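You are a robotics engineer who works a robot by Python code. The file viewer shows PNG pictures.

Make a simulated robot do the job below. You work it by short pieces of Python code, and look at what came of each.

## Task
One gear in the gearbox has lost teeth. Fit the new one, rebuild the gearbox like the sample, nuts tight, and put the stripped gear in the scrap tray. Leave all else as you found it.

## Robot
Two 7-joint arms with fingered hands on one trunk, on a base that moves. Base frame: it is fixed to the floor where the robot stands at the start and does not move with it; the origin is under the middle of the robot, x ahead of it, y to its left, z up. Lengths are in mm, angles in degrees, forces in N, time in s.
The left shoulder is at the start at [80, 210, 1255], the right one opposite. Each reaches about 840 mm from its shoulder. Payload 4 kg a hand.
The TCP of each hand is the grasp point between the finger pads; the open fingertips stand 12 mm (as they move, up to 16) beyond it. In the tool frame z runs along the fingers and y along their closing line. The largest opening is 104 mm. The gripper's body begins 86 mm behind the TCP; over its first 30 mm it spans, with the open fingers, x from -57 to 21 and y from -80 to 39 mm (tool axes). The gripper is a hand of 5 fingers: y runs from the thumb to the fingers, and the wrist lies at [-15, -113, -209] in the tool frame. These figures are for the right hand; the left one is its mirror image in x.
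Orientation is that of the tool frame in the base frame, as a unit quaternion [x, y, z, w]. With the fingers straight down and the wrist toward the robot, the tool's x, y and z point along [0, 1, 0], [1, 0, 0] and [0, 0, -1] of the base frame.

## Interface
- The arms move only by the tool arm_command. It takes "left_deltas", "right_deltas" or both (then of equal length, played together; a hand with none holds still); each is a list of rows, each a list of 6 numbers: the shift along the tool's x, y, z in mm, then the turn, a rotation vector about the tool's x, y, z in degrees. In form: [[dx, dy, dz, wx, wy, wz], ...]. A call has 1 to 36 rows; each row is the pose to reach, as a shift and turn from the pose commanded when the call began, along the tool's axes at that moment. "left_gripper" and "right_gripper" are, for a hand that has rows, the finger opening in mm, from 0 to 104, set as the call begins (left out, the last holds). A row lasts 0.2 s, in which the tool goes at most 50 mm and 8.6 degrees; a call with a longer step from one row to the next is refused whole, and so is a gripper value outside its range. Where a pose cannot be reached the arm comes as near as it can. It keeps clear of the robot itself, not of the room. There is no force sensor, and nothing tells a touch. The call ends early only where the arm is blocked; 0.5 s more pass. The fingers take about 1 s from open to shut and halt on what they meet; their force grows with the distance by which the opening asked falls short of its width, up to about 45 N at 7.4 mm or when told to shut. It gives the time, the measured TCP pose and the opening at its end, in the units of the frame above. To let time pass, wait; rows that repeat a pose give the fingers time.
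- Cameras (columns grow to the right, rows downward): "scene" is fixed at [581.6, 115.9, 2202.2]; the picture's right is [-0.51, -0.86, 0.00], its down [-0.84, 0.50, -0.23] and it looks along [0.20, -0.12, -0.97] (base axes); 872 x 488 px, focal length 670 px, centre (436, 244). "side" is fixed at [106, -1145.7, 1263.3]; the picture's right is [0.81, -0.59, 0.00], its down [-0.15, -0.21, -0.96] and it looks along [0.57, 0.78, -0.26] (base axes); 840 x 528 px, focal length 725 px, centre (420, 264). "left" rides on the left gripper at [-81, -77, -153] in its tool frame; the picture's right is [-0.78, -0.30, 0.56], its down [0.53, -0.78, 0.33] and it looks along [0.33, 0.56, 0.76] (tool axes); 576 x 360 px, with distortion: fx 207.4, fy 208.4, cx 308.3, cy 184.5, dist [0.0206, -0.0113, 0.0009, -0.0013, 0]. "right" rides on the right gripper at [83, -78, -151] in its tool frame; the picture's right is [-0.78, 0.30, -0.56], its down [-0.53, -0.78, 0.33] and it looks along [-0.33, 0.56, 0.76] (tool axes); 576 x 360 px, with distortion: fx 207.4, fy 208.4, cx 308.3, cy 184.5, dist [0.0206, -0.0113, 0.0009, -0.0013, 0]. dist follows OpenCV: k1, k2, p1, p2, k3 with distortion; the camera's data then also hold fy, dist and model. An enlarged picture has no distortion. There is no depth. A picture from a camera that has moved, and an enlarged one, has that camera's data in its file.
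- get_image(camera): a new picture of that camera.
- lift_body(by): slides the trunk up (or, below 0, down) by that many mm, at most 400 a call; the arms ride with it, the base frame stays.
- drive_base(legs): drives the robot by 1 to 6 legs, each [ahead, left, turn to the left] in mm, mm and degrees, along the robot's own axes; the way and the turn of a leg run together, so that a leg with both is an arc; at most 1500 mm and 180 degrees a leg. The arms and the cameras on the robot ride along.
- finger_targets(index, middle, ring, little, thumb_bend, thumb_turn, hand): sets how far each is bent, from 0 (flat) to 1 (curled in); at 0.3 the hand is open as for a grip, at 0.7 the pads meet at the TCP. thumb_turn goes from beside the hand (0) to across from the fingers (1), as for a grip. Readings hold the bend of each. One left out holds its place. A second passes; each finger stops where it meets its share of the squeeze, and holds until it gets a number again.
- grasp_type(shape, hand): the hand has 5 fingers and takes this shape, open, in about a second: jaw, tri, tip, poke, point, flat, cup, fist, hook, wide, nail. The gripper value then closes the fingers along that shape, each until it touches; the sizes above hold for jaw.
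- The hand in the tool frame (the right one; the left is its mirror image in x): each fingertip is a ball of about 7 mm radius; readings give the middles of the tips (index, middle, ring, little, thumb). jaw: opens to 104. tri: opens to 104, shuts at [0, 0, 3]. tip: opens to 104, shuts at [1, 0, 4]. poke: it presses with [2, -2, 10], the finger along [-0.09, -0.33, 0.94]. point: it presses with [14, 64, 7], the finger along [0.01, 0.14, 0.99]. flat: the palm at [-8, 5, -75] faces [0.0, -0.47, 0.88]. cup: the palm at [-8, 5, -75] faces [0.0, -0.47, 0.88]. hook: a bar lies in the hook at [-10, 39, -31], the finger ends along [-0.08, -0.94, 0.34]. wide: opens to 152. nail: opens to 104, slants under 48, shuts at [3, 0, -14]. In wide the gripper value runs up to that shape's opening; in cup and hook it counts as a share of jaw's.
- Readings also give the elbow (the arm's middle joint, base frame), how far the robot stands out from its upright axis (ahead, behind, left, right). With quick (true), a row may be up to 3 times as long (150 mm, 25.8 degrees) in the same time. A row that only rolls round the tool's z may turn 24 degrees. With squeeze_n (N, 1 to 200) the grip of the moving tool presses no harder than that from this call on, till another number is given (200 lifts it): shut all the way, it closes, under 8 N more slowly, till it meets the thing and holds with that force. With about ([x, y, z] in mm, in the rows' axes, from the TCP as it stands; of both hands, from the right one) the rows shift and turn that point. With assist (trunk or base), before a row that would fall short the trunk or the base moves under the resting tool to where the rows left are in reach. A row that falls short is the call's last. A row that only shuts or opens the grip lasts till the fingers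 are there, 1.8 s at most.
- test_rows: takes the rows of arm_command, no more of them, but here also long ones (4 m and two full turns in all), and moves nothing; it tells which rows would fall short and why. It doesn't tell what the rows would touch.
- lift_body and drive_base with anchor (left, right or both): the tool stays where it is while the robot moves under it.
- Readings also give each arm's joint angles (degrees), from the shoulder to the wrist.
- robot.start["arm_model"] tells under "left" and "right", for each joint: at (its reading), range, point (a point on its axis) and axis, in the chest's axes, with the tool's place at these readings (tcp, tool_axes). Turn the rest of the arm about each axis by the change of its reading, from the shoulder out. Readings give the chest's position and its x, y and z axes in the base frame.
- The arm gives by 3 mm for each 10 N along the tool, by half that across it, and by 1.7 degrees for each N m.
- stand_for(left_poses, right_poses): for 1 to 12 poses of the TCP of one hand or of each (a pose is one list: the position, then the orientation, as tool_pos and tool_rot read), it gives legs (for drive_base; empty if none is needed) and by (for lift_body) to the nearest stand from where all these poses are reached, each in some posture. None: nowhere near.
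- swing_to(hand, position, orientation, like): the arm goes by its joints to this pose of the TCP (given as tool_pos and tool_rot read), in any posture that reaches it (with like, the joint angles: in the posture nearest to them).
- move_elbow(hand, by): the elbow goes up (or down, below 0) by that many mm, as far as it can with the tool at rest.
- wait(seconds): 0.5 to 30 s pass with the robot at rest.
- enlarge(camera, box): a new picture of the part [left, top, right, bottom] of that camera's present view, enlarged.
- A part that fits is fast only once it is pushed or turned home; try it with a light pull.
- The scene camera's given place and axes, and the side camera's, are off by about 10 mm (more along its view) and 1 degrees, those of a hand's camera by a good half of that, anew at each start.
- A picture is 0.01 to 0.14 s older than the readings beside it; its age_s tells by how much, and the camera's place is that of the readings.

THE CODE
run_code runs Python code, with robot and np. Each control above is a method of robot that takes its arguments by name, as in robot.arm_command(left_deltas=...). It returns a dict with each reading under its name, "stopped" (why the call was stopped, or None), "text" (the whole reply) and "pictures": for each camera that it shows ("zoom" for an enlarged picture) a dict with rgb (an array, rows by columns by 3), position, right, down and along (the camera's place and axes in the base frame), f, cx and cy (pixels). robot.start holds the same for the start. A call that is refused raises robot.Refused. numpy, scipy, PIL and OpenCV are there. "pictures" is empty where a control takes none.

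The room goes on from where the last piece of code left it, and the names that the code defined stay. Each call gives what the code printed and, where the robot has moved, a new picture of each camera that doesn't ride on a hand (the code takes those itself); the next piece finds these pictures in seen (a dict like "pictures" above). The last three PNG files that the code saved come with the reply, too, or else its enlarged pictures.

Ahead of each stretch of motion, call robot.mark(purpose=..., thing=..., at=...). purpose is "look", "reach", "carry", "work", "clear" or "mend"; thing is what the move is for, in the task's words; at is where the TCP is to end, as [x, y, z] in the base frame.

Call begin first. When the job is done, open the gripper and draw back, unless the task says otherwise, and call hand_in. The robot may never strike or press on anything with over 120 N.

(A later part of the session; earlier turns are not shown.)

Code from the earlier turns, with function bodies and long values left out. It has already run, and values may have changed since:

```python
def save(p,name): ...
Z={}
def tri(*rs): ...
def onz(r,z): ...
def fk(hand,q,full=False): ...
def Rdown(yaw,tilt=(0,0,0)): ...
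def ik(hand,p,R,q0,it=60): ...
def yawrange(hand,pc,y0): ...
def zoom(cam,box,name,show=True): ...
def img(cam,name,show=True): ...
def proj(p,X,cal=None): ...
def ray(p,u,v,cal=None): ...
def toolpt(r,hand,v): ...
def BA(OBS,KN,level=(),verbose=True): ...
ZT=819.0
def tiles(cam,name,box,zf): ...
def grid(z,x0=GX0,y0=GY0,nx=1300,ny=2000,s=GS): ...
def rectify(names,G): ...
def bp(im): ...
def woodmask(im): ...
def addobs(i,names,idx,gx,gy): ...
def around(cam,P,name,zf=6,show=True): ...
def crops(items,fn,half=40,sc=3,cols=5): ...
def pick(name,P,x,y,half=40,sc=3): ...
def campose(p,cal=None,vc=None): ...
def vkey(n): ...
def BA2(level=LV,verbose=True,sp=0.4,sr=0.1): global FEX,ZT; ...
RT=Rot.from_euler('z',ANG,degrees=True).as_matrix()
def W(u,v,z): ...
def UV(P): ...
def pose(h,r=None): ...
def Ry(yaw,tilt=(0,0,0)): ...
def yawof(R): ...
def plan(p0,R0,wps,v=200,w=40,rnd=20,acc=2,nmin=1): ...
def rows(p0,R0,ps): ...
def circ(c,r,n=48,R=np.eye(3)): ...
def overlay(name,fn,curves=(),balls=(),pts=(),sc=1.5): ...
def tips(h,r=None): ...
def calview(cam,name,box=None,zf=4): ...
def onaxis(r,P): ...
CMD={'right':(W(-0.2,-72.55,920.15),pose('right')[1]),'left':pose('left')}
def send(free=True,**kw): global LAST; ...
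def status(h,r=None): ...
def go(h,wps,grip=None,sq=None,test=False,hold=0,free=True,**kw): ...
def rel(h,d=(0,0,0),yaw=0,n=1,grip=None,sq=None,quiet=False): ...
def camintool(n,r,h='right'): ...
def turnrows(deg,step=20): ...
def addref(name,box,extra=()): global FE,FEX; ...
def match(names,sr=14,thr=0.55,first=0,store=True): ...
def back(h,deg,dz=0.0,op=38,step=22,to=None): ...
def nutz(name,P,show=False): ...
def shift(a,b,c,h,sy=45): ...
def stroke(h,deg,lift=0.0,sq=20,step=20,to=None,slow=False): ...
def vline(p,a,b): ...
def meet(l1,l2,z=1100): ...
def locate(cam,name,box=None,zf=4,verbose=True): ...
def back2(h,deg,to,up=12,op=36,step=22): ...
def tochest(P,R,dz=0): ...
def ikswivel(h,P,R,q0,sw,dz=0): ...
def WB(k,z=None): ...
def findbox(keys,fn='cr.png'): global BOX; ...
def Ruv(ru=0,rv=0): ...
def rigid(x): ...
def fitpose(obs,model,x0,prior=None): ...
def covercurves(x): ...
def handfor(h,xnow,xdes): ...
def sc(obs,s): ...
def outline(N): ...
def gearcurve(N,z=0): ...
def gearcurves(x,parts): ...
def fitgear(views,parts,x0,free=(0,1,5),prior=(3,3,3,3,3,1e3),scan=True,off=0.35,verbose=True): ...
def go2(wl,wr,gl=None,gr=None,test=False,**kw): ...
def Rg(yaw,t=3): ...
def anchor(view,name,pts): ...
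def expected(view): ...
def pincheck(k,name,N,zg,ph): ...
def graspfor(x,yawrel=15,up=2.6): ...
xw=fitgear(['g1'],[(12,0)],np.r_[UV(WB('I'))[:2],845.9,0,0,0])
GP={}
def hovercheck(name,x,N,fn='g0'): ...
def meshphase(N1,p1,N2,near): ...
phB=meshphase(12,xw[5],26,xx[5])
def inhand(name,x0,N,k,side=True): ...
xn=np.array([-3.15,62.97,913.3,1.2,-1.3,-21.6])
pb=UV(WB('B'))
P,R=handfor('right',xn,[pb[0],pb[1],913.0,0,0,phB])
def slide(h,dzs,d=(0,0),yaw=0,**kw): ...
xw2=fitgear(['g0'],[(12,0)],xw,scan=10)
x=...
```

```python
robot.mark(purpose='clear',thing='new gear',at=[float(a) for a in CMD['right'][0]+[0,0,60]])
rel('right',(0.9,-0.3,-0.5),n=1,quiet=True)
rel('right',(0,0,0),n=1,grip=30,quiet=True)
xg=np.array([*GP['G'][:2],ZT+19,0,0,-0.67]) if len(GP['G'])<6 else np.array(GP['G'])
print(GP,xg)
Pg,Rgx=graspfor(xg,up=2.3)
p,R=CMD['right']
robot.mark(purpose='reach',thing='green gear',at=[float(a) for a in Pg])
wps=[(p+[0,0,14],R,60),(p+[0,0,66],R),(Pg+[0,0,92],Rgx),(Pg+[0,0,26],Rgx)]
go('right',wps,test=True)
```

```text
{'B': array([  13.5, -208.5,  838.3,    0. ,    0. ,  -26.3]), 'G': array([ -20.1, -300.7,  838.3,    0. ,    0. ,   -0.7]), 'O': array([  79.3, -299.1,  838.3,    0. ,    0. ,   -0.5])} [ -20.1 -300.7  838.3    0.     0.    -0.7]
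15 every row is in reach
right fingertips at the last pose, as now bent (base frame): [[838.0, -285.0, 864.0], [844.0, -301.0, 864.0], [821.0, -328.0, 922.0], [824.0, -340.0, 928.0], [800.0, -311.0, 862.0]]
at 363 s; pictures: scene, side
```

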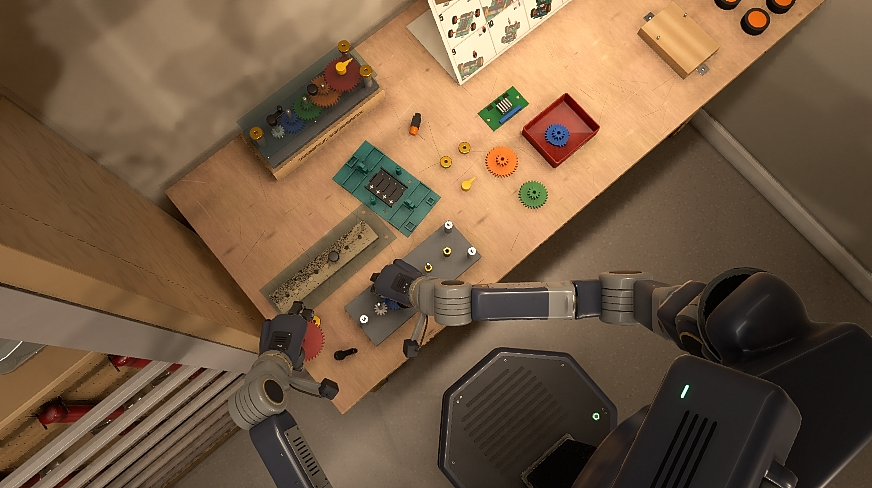

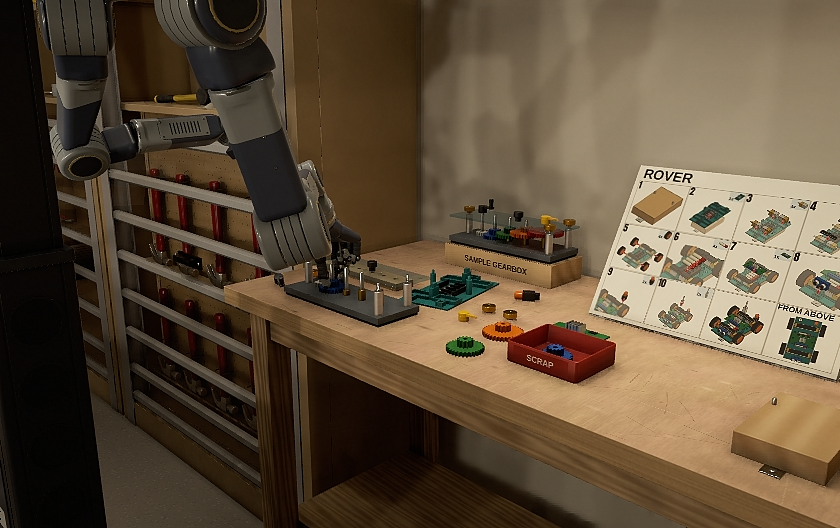

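```python
xb=inhand('R32',np.array([pb[0],pb[1],856.9,0,0,x[5]]),26,'B')
go('right',wps)
xg2,e=hovercheck('R33',xg,30)
```

```text
R32_0 114 [-1.2 -1.5] [0.3 0.4]
R32 n 114 corr [-0.6, -0.65, -0.61, 0.08, 0.01, -0.06] med 0.043
gear [(12, 0), (26, -11)] [-1.41, 65.61, 856.77, 1.48, -0.8, -22.98] score 0.556
bore bottom [ -1.1  66.1 837.8] pin [ -1.1  65.5 892. ] hand centre (array([ -0.3,  65.9, 858.8]), array([-0.1,  1.1]))
right t 367.1 cmd [ -21.7 -301.   866.2] 14.4 err [-0.3  0.3 -1.6] [-0.1 -0.1  0.1] w 28.2 stopped None
   tips [8.8, 22.1, 4.4] [-7.8, 21.9, 4.0] [-0.2, -23.1, 3.2] q [45.0, 0.1, -16.4, 92.6, 29.4, -64.2, -49.6] elbow [-406.1 -203.8 1034.1] chestz 1334.0
R33_0 62 [ 0.9 -3.4] [0.6 0.7]
R33 n 62 corr [-2.56, 0.66, -0.31, 0.06, 0.04, 0.01] med 0.061
gear [(12, 0), (30, -11)] [-20.0, -300.64, 838.3, 0.0, 0.0, -0.61] score 0.7
hand centre [ -21.1 -299.7  863.6] [ 0.9 -0.6] offset [-1.1  0.9 25.3]
at 367 s; pictures: scene, side, p0.png, g0.png
```

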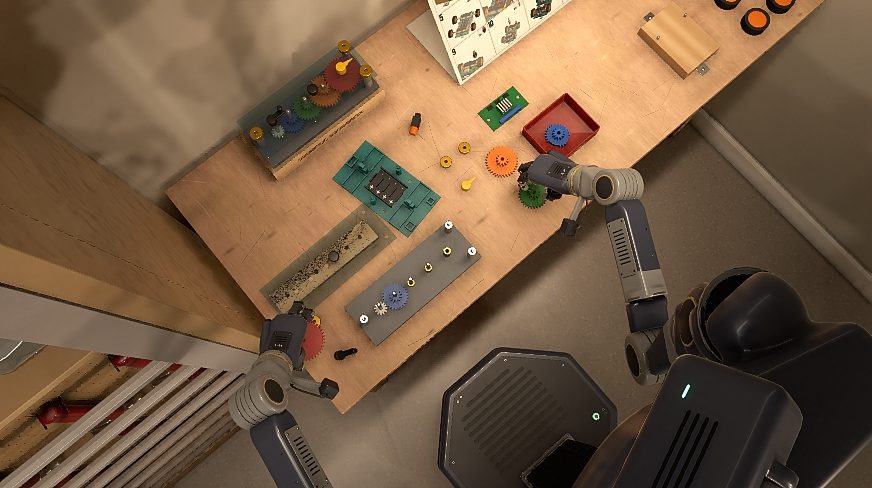

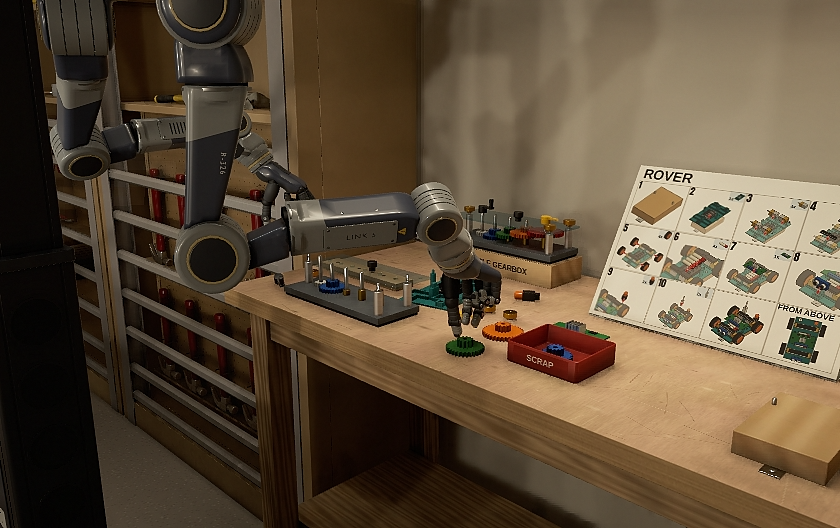

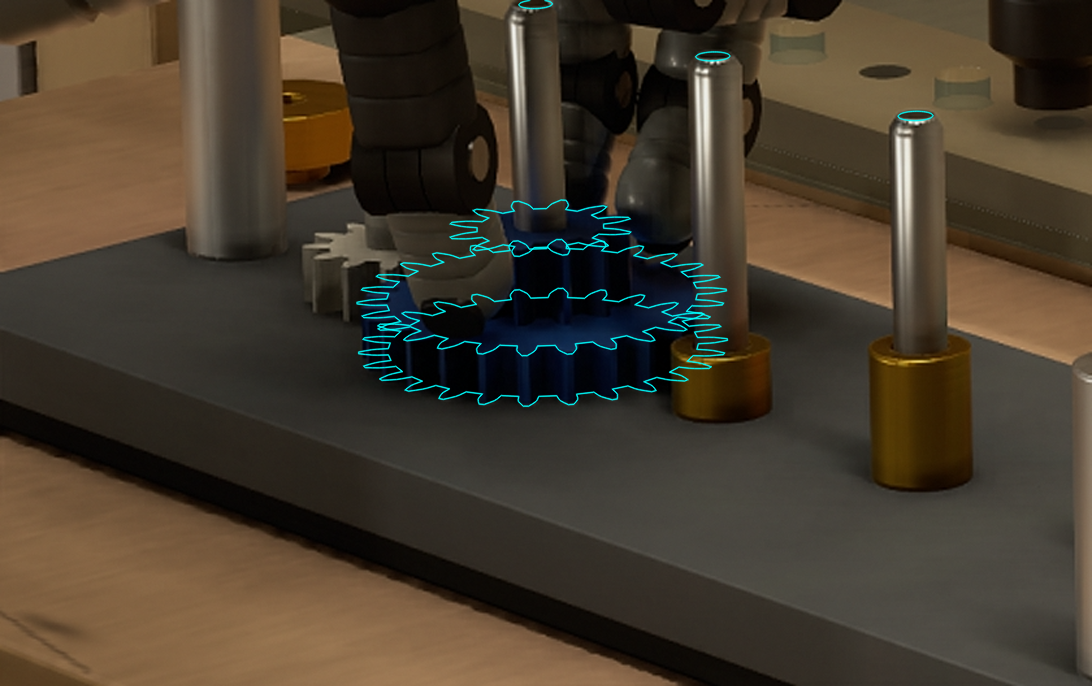

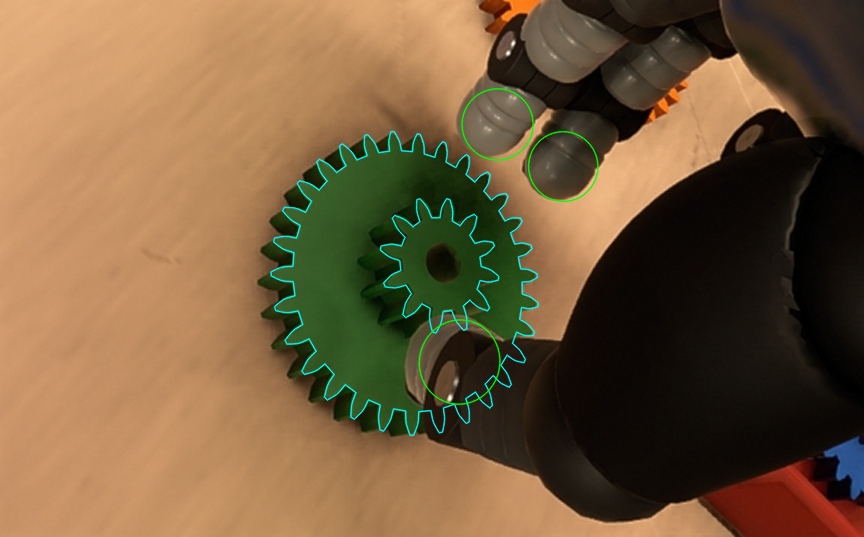

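```python
slide('right',[-8,-17,-23,-25.3],d=(1.0,-0.9))
rel('right',(0,0,0),n=2,grip=20.5,sq=20)
xg3,e=hovercheck('R34',xg2,30)
# blue pinion phase from the fixed cameras too
around('scene',WB('B',850),'s0',10,False); around('side',WB('B',850),'p0',10,False)
xb2=fitgear(['s0','p0'],[(12,0),(26,-11)],np.r_[pb[:2],856.9,0,0,-23],scan=8)
print(meshphase(12,xb2[5],30,xg3[5]))
overlay('s0','s0.png',gearcurves(xb2,[(12,0),(26,-11)]),sc=1.2)
```

```text
right t 368.2 cmd [ -20.7 -301.9  840.9] 14.4 err [0.8 1.2 1.5] [-0.1 -0.1  0.1] w 28.2 stopped None
   tips [8.8, 22.1, 4.4] [-7.8, 21.9, 4.0] [-0.2, -23.1, 3.2] q [44.8, 0.1, -16.1, 88.1, 30.6, -60.4, -52.2] elbow [-406.1 -203.8 1034.1] chestz 1334.1
right t 369.5 cmd [ -20.7 -301.9  840.9] 14.4 err [ 0.2 -0.3  0.1] [-0.1 -0.1  0.1] w 21.7 stopped None
   tips [9.0, 17.9, 3.9] [-8.8, 18.2, 3.0] [-0.8, -14.9, 1.2] q [44.9, 0.1, -16.1, 87.9, 30.7, -60.3, -52.3] elbow [-406.1 -203.8 1034.1] chestz 1334.0
R34_0 58 [-0.1 -3.6] [0.7 1.2]
R34 n 58 corr [-1.1, 0.15, -1.26, -0.02, 0.01, 0.02] med 0.057
gear [(12, 0), (30, -11)] [-18.36, -300.27, 838.3, 0.0, 0.0, -0.67] score 0.575
hand centre [ -20.  -300.9  839.2] [ 1.  -0.6] offset [-1.6 -0.6  0.9]
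gear [(12, 0), (26, -11)] [-1.17, 65.58, 856.9, 0.0, 0.0, -23.41] score 0.679
-2.4429879188482175
at 370 s; pictures: scene, side, g0.png, s0.png
```

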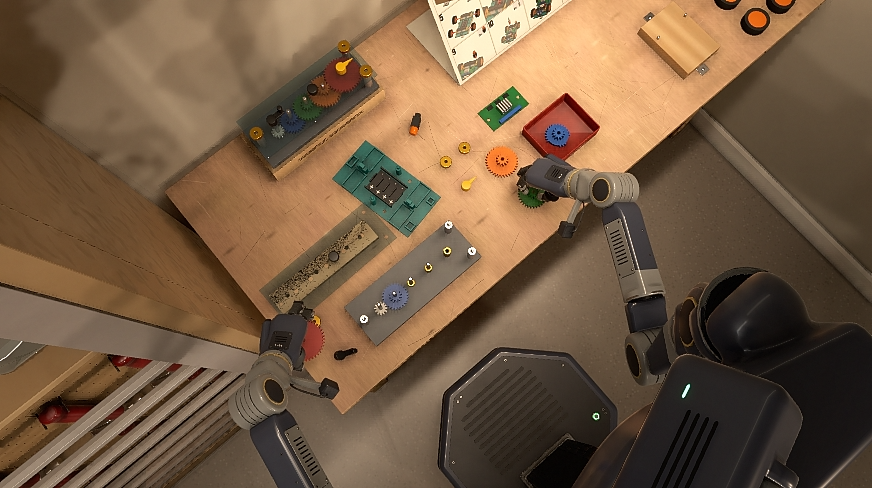

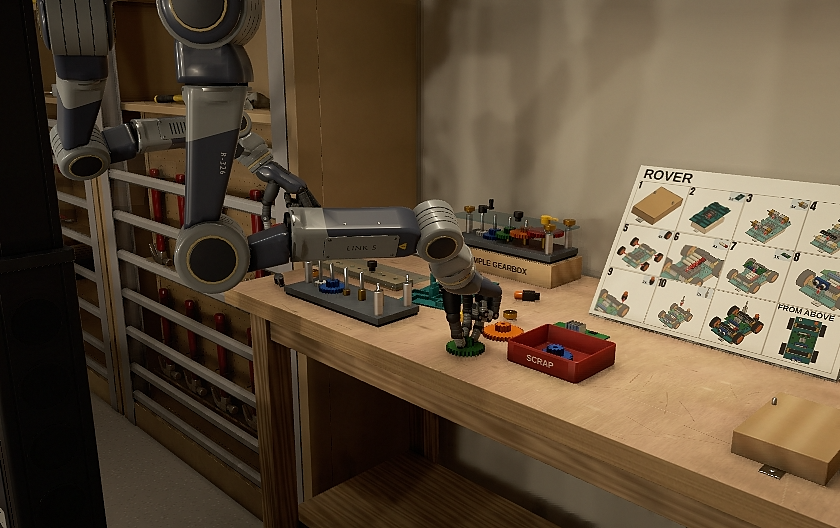

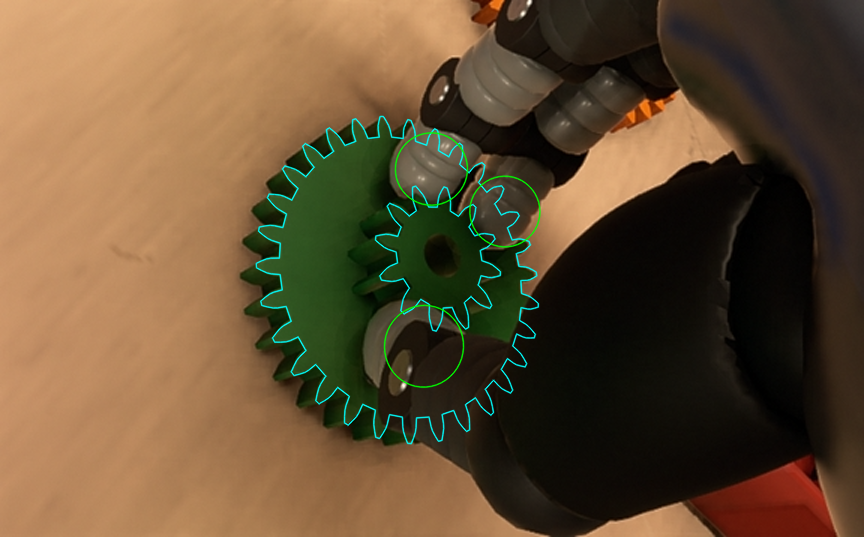

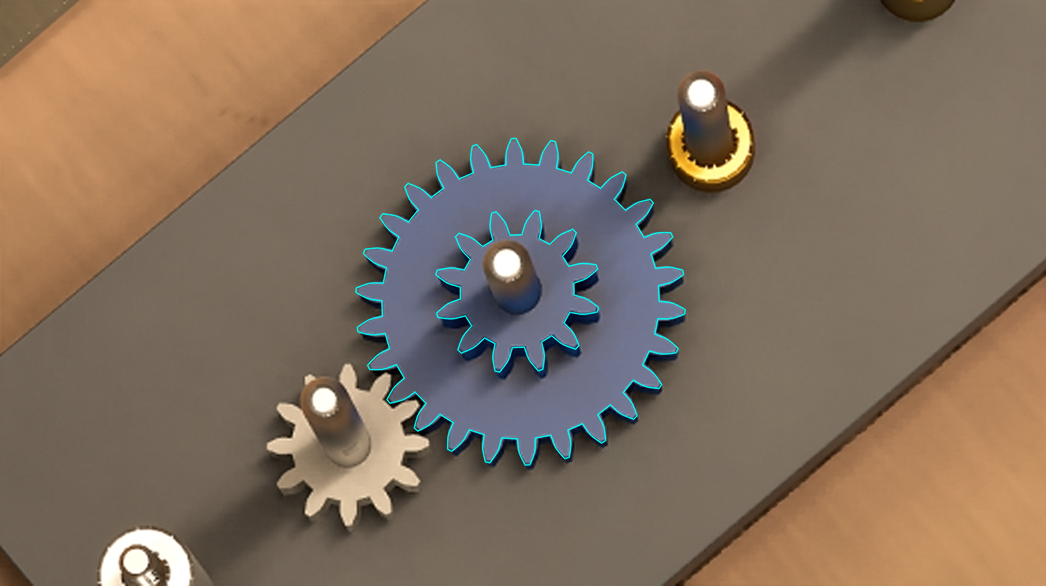

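```python
phG=meshphase(12,xb2[5],30,xg3[5]); pg=UV(WB('G'))
robot.mark(purpose='carry',thing='green gear onto its pin',at=[float(a) for a in W(pg[0]-1.5,pg[1],869.5)])
slide('right',[3,9,18,24])
locate('right','R35',box=[0,0,420,360]); around('right',W(*xg3[:2],862),'g0',3.2,False); Z['g0']['view']='R35'
around('side',W(*xg3[:2],850),'p0',10,False)
pa=[(12,0),(30,-11)]
x=fitgear(['g0'],pa,np.r_[xg3[:2]-[0.8,0],862.3,0,0,xg3[5]],scan=8)
x=fitgear(['g0','p0'],pa,x,free=(0,1,2,3,4,5),scan=False,prior=(3,3,1.5,3,3,100)); print(expected('R35'))
overlay('g0','g0.png',gearcurves(x,pa),tips('right'),sc=1.5); overlay('p0','p0.png',gearcurves(x,pa+[(30,-19)]),sc=1.3)
```

```text
right t 370.8 cmd [ -20.7 -301.9  864.9] 14.4 err [-1.6  0.3 -1. ] [-0.1 -0.1  0.1] w 20.3 stopped None
   tips [9.0, 17.9, 3.9] [-8.2, 16.9, 4.2] [0.2, -16.4, 2.4] q [44.6, 0.4, -15.9, 92.3, 29.5, -64.2, -49.6] elbow [-400.  -204.3 1037.3] chestz 1334.0
R35_0 46 [ 0.7 -4.9] [0.9 1.5]
R35 n 46 corr [-2.4, 1.35, -1.33, -0.08, 0.08, -0.03] med 0.081
gear [(12, 0), (30, -11)] [-19.4, -299.77, 862.3, 0.0, 0.0, -1.54] score 0.579
gear [(12, 0), (30, -11)] [-19.04, -300.03, 861.6, 0.95, 0.33, -1.42] score 0.6
(array([ -20.2, -300.7,  863.1]), array([ 0.9, -0.6]))
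at 371 s; pictures: scene, side, g0.png, p0.png
```

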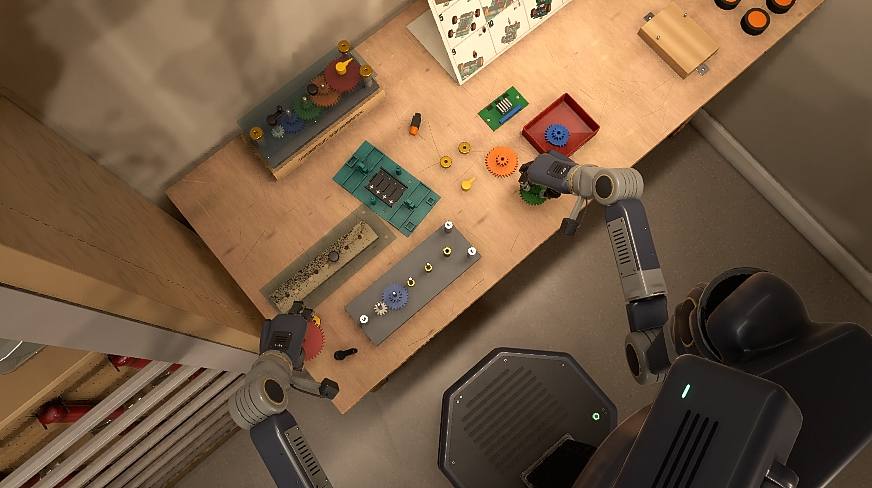

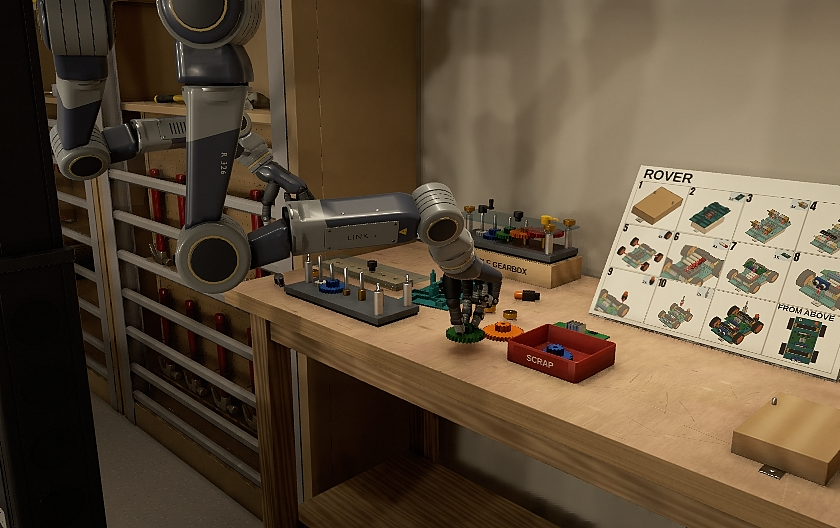

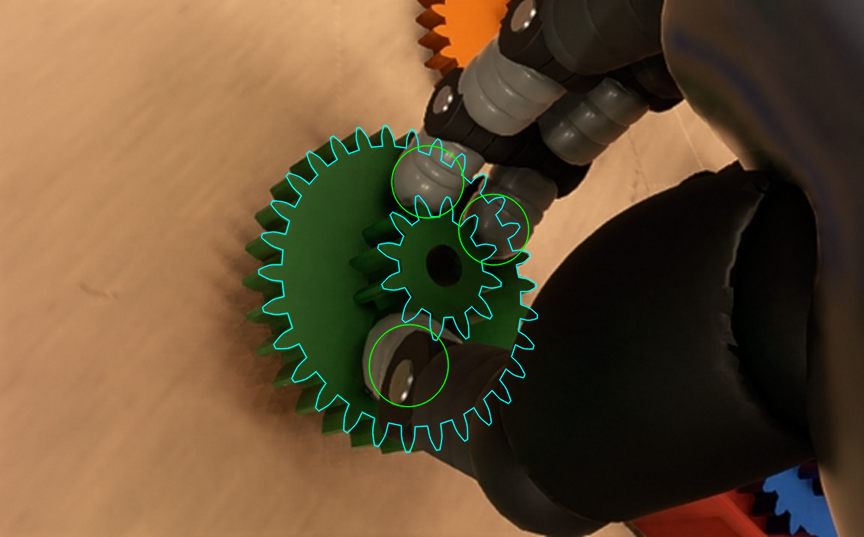

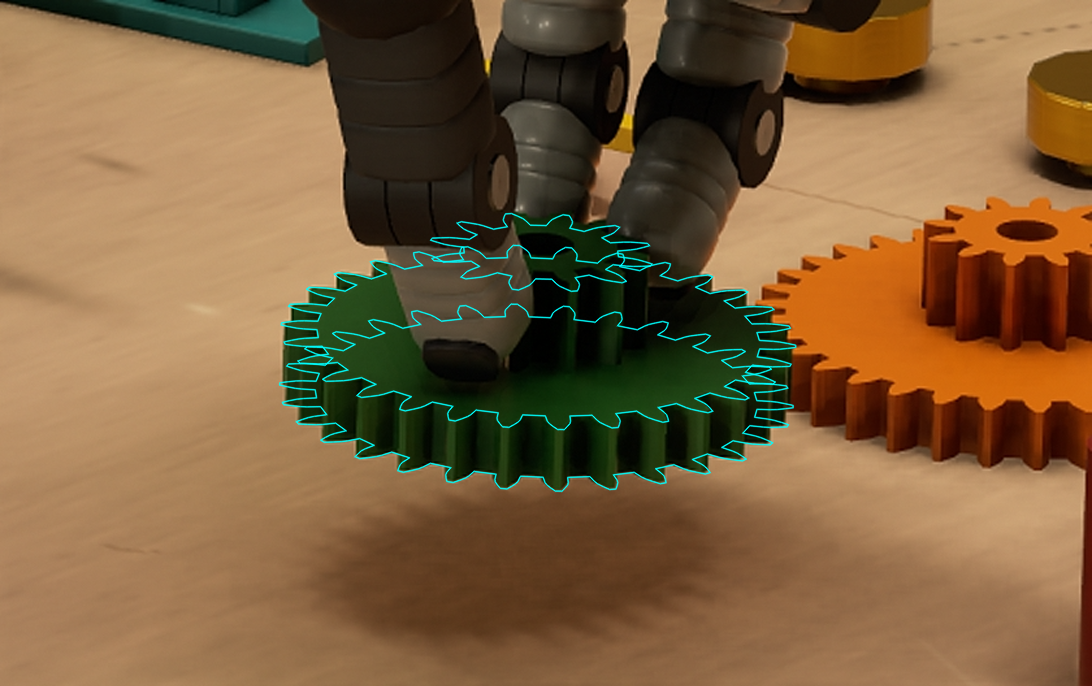

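```python
xn=x.copy(); xn[3:5]*=0.7
P,R=handfor('right',xn,[pg[0],pg[1],914.0,0,0,phG]); p,R0=CMD['right']
go('right',[(p+[0,0,70],R0),(P+[0,0,19],R),(P,R,60)])
x=inhand('R36',np.array([pg[0],pg[1],914.0,0,0,phG]),30,'G')
```

```text
right t 374.7 cmd [ -2.2  21.6 917.7] 13.4 err [ 1.7 -0.3  1.7] [ 0.2 -0.4  0. ] w 20.3 stopped None
   tips [9.2, 18.5, 5.1] [-9.0, 18.4, 4.1] [0.5, -17.9, 3.1] q [8.2, 16.3, -54.4, 92.2, -10.3, -68.3, 36.2] elbow [-317.2 -240.2 1044.6] chestz 1334.1
R36_0 133 [-0.4 -2.5] [0.4 0.7]
R36 n 133 corr [-0.17, -0.18, -0.19, 0.07, 0.13, 0.02] med 0.044
gear [(12, 0), (30, -11)] [-0.1, 22.0, 914.04, -1.18, -1.0, -1.74] score 0.557
bore bottom [  0.2  21.6 895. ] pin [ -1.   23.5 892. ] hand centre (array([ -0.7,  21.6, 916.1]), array([ 0.4, -1. ]))
at 375 s; pictures: scene, side, g0.png, p0.png
```

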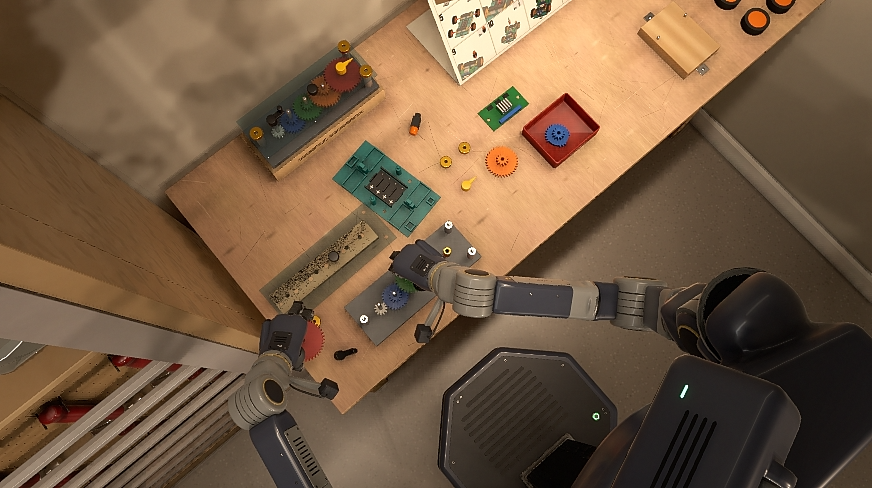

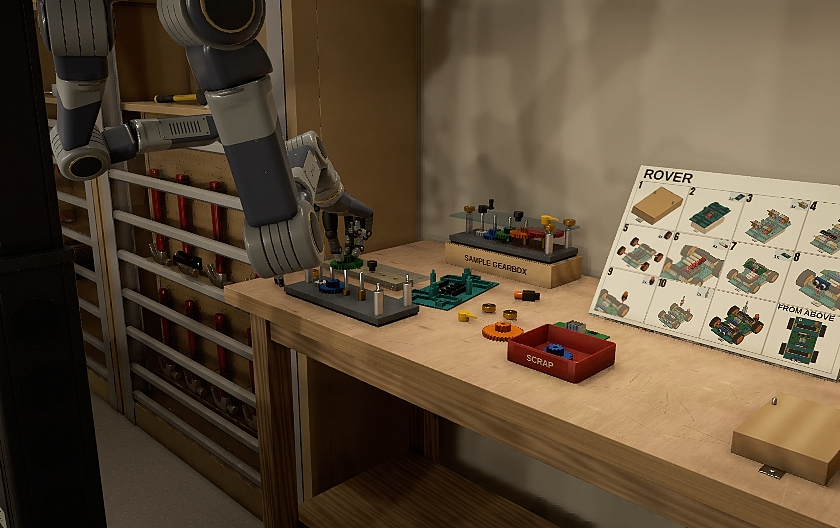

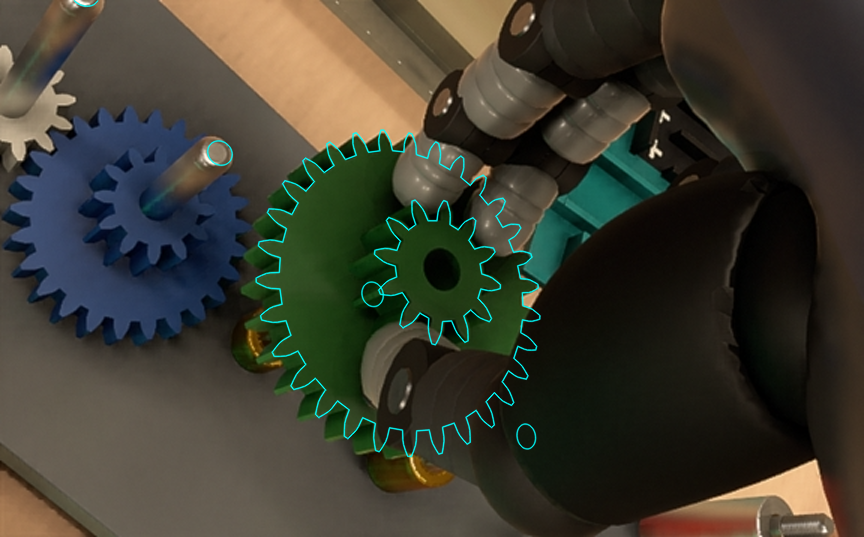

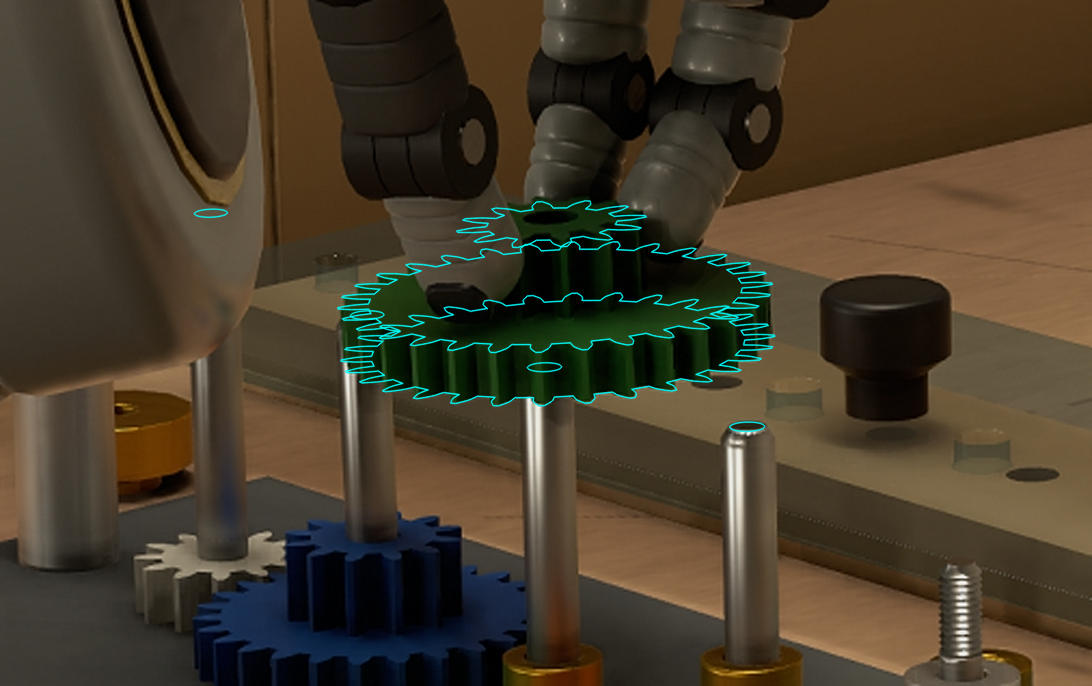

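```python
pa=[(12,0),(30,-11)]
x1=fitgear(['g0','p0'],pa,x+[-0.7,0.2,1.0,0,0,0],free=(0,1,2,3,4,5),scan=False,prior=(3,3,3,3,3,100))
x=(x+x1)/2
P,R=handfor('right',x,[pg[0],pg[1],x[2]-0.5,0,0,phG])
go('right',[(P,R)],free=False)
x=inhand('R37',np.array([pg[0],pg[1],x[2]-0.5,0,0,phG]),30,'G')
o,Rr=rigid(x); bot=UV(o-19*Rr[:,2]); e=pg[:2]-bot[:2]; print('e',e)
if np.linalg.norm(e)<0.7:
    D=877.0-x[2]
    slide('right',[-2,-4.5,-8,-14,-22,D+7,D+2,D])
    x=inhand('R38',np.array([pg[0],pg[1],877.0,0,0,phG]),30,'G')
```

```text
gear [(12, 0), (30, -11)] [-0.1, 22.0, 914.04, -1.19, -1.01, -1.73] score 0.557
right t 375.6 cmd [ -3.1  23.  917.3] 12.6 err [-0.6 -1.6  0.2] [-0.2 -0.2 -0. ] w 21.6 stopped None
   tips [8.9, 17.8, 3.9] [-9.0, 18.4, 4.1] [0.3, -16.8, 2.8] q [8.1, 16.1, -54.0, 92.3, -9.5, -68.5, 37.0] elbow [-313.5 -240.3 1042. ] chestz 1334.1
R37_0 132 [ 0.3 -0.5] [0.2 0.3]
R37 n 132 corr [-0.49, -0.12, -0.65, 0.08, -0.04, 0.01] med 0.053
gear [(12, 0), (30, -11)] [-1.67, 23.32, 913.76, 0.76, -0.78, -3.63] score 0.545
bore bottom [ -1.4  23.6 894.8] pin [ -1.   23.5 892. ] hand centre (array([ -2.6,  22.7, 915.9]), array([ 1.5, -0.1]))
e [ 0.4 -0.1]
right t 377.7 cmd [ -3.1  23.  880.5] 12.6 err [ 0.  -0.3  0.6] [-0.2 -0.2 -0. ] w 20.9 stopped None
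   tips [8.9, 17.8, 3.9] [-9.0, 18.4, 4.1] [0.4, -17.9, 2.5] q [8.2, 14.1, -54.0, 86.6, -11.6, -61.8, 38.4] elbow [-324.5 -234.9 1037.1] chestz 1334.1
R38_0 133 [-0.7 -0. ] [0.2 0.4]
R38 n 133 corr [-0.09, -0.22, -0.14, 0.02, -0.01, -0.07] med 0.042
gear [(12, 0), (30, -11)] [-1.38, 23.82, 876.76, 0.22, -0.97, -3.49] score 0.55
bore bottom [ -1.1  23.9 857.8] pin [ -1.   23.5 892. ] hand centre (array([ -1.9,  23.6, 879.3]), array([ 1.5, -0.1]))
at 378 s; pictures: scene, side, g0.png, p0.png
```

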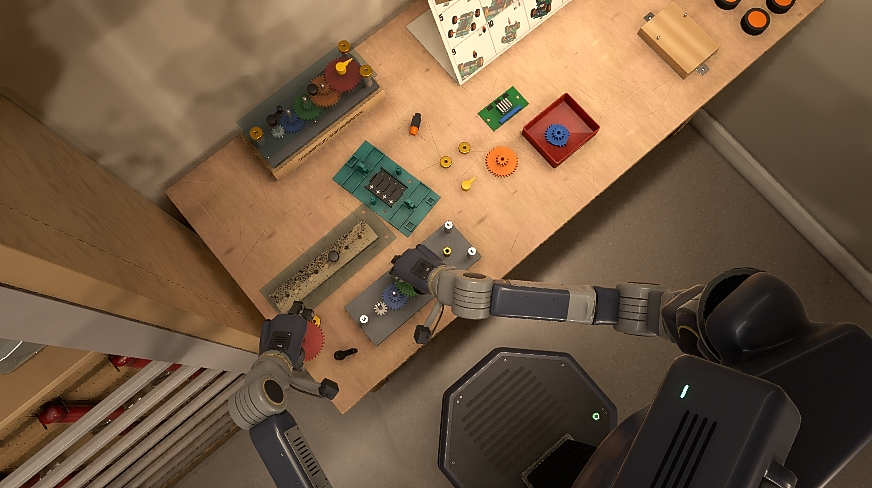

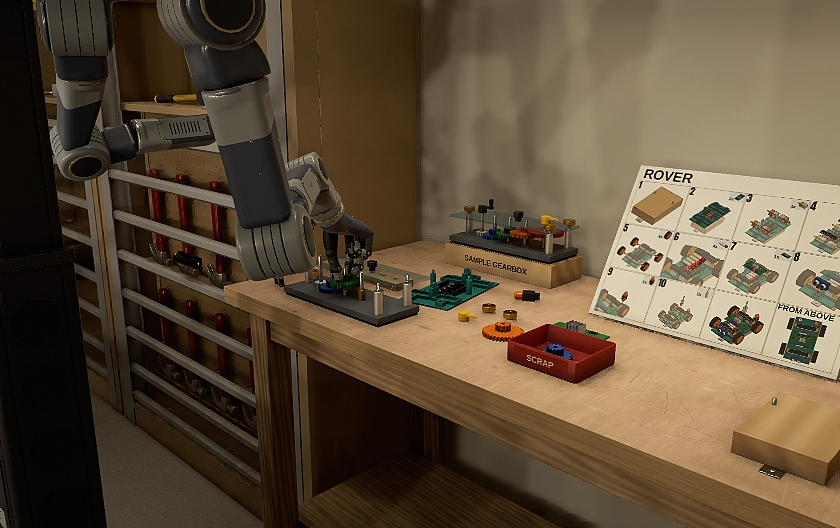

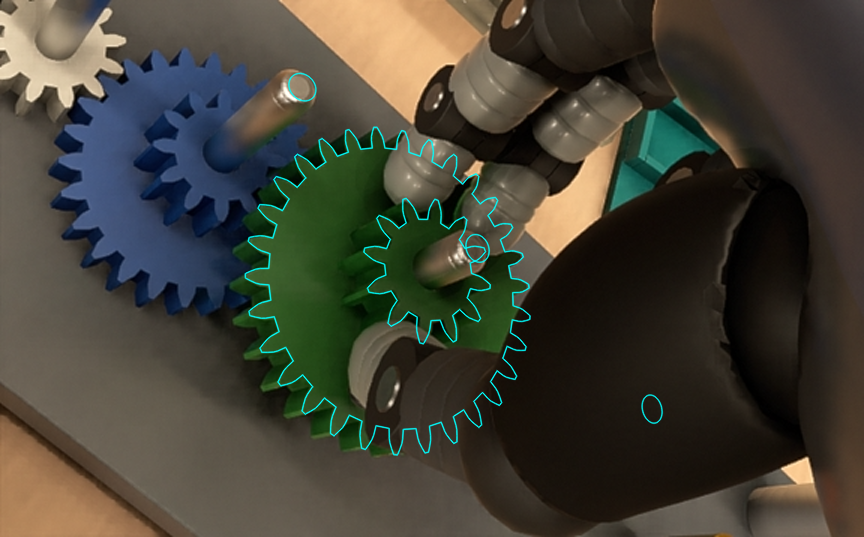

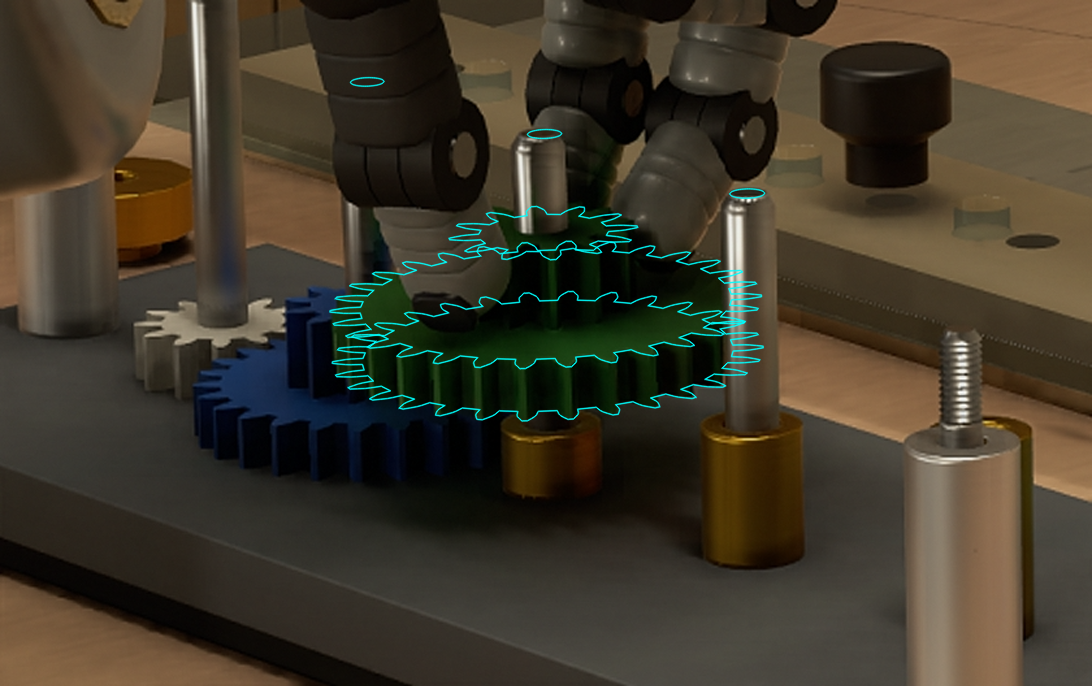

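```python
xb3=fitgear(['g0'],[(12,0),(26,-11)],xb2,scan=4); need=meshphase(12,xb3[5],30,x[5]); print(need)
def seat(h,dzs,d=(0,0),yaw=0,**kw):
    p0,R0=CMD[h]; ax=R0.T@np.array([0,0,1.])
    rw=[np.r_[R0.T@(RT@np.array([d[0],d[1],z])),ax*yaw].round(3).tolist() for z in dzs]
    r=send(free=False,**{h+'_deltas':rw},**kw); status(h); return r
seat('right',[-0.3,-1.5,-3.5,-6,-8.5,-9.7],d=(0.5,-0.3),yaw=need-x[5])
x=inhand('R39',np.array([pg[0],pg[1],867.2,0,0,need]),30,'G')
```

```text
gear [(12, 0), (26, -11)] [-1.42, 65.6, 856.9, 0.0, 0.0, -23.32] score 0.65
-2.4778498121565633
right t 379.4 cmd [ -2.6  22.7 870.8] 13.6 err [-0.2 -1.2  1.4] [ 0.1 -0.1 -0.1] w 18.8 stopped None
   tips [8.9, 17.8, 3.9] [-9.0, 18.4, 4.1] [0.1, -16.5, 3.2] q [8.8, 13.5, -54.0, 85.3, -11.4, -59.6, 37.1] elbow [-329.3 -238.9 1041.6] chestz 1334.1
R39_0 131 [ 0.1 -1.2] [0.3 0.5]
R39 n 131 corr [0.27, 0.22, -0.29, 0.02, 0.05, 0.05] med 0.041
gear [(12, 0), (30, -11)] [-1.17, 23.14, 866.78, 0.81, -1.28, -1.61] score 0.545
bore bottom [ -0.7  23.4 847.8] pin [ -1.   23.5 892. ] hand centre (array([ -2.2,  22.9, 869.7]), array([ 1.4, -0. ]))
at 379 s; pictures: scene, side, g0.png, p0.png
```

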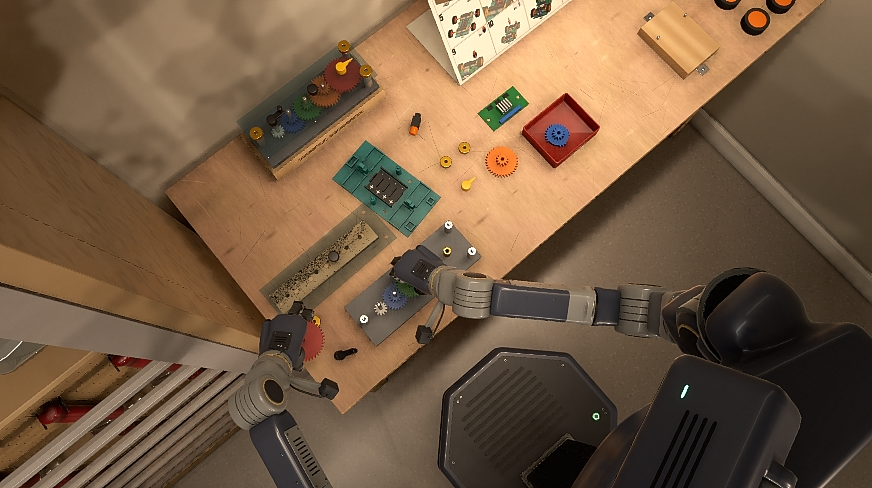

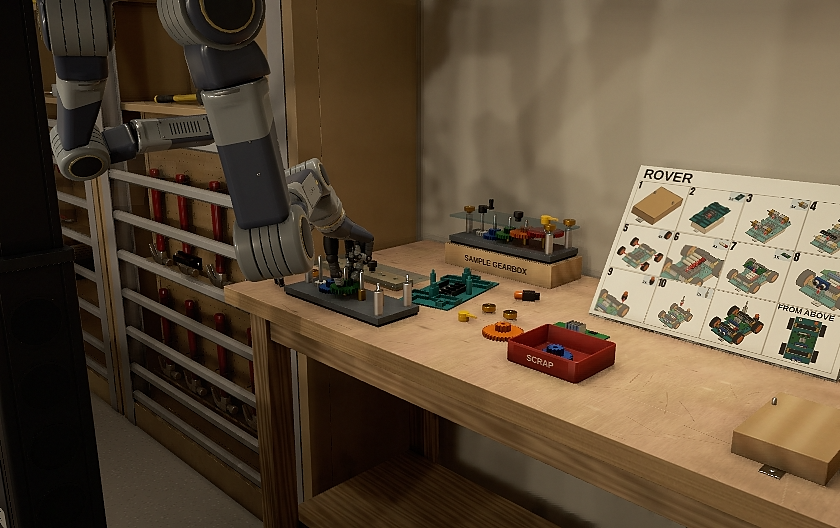

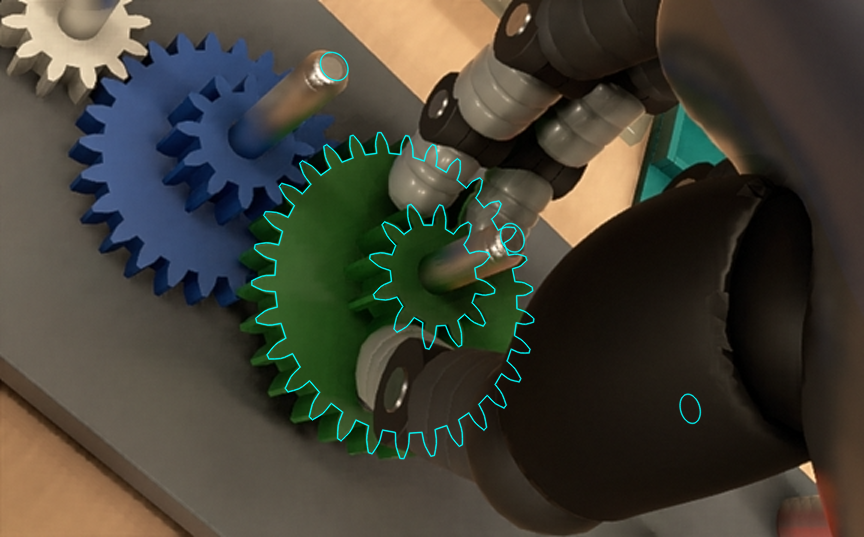

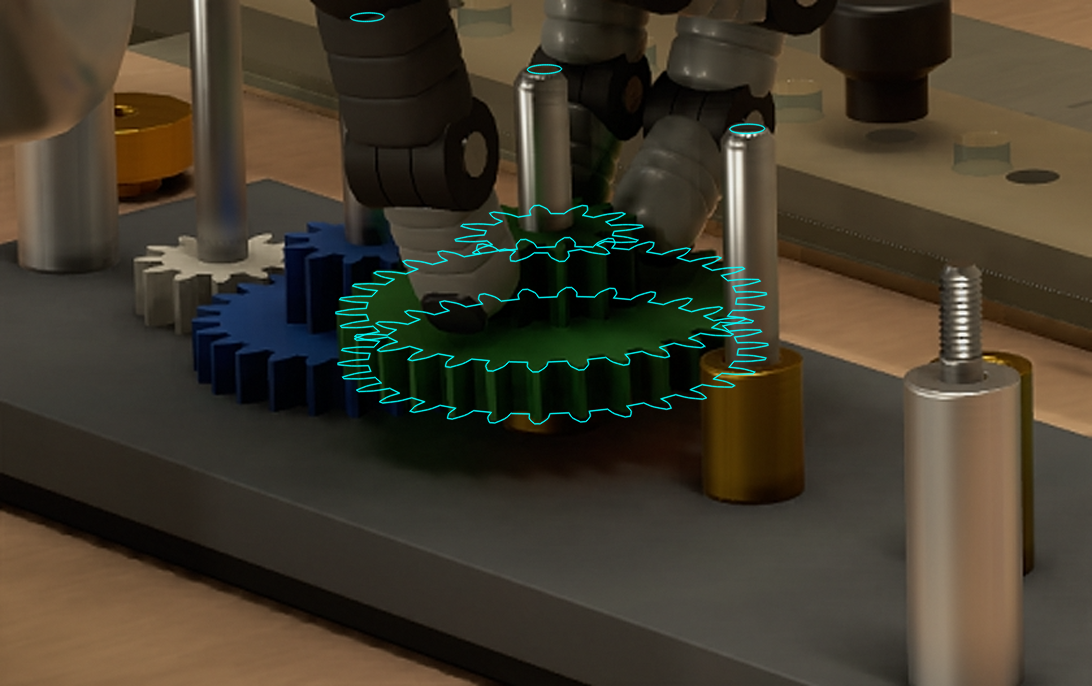

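```python
robot.mark(purpose='clear',thing='green gear',at=[float(a) for a in CMD['right'][0]+[0,0,56]])
rel('right',(0,0,0.3),n=1,grip=31,quiet=True)
xo=np.array(GP['O']); Po,Ro=graspfor(xo,up=2.6)
p,R=CMD['right']
robot.mark(purpose='reach',thing='orange gear',at=[float(a) for a in Po])
go('right',[(p+[0,0,14],R,60),(p+[0,0,56],R),(Po+[0,0,88],Ro),(Po+[0,0,26],Ro)])
xo2,e=hovercheck('R40',xo,34)
around('scene',WB('G',860),'s0',10,False); around('side',WB('G',860),'p0',10,False)
xg4=fitgear(['s0','p0'],[(12,0),(30,-11)],np.r_[pg[:2],866.9,0,0,-2],scan=8)
xg4=fitgear(['s0','p0'],[(12,0),(30,-11)],xg4,free=(0,1,2,3,4,5),scan=False)
phO=meshphase(12,xg4[5],34,xo2[5]); print(phO)
overlay('s0','s0.png',gearcurves(xg4,[(12,0),(30,-11)]),sc=1.2)
```

```text
right t 384.1 cmd [  77.7 -299.8  867.2] 14.3 err [-0.3 -1.5  1.3] [ 0.2  0.  -0.4] w 29.2 stopped None
   tips [9.0, 21.9, 3.9] [-8.9, 23.0, 3.9] [0.2, -23.6, 2.8] q [46.0, 19.5, -34.1, 75.0, 31.8, -56.4, -33.6] elbow [-336.3 -282.4 1046.3] chestz 1334.2
R40_0 49 [ 0.8 -1.4] [0.6 0.8]
R40 n 49 corr [-0.68, 1.1, -0.37, -0.07, 0.0, 0.01] med 0.046
gear [(12, 0), (34, -11)] [79.43, -299.06, 838.3, 0.0, 0.0, -0.47] score 0.681
hand centre [  76.6 -299.   867.1] [ 1.2 -0.3] offset [-2.8  0.1 28.8]
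gear [(12, 0), (30, -11)] [-1.11, 23.36, 866.9, 0.0, 0.0, -2.42] score 0.659
gear [(12, 0), (30, -11)] [-1.31, 23.1, 867.01, 1.55, -0.75, -2.31] score 0.693
1.0045704040499572
at 384 s; pictures: scene, side, g0.png, s0.png
```

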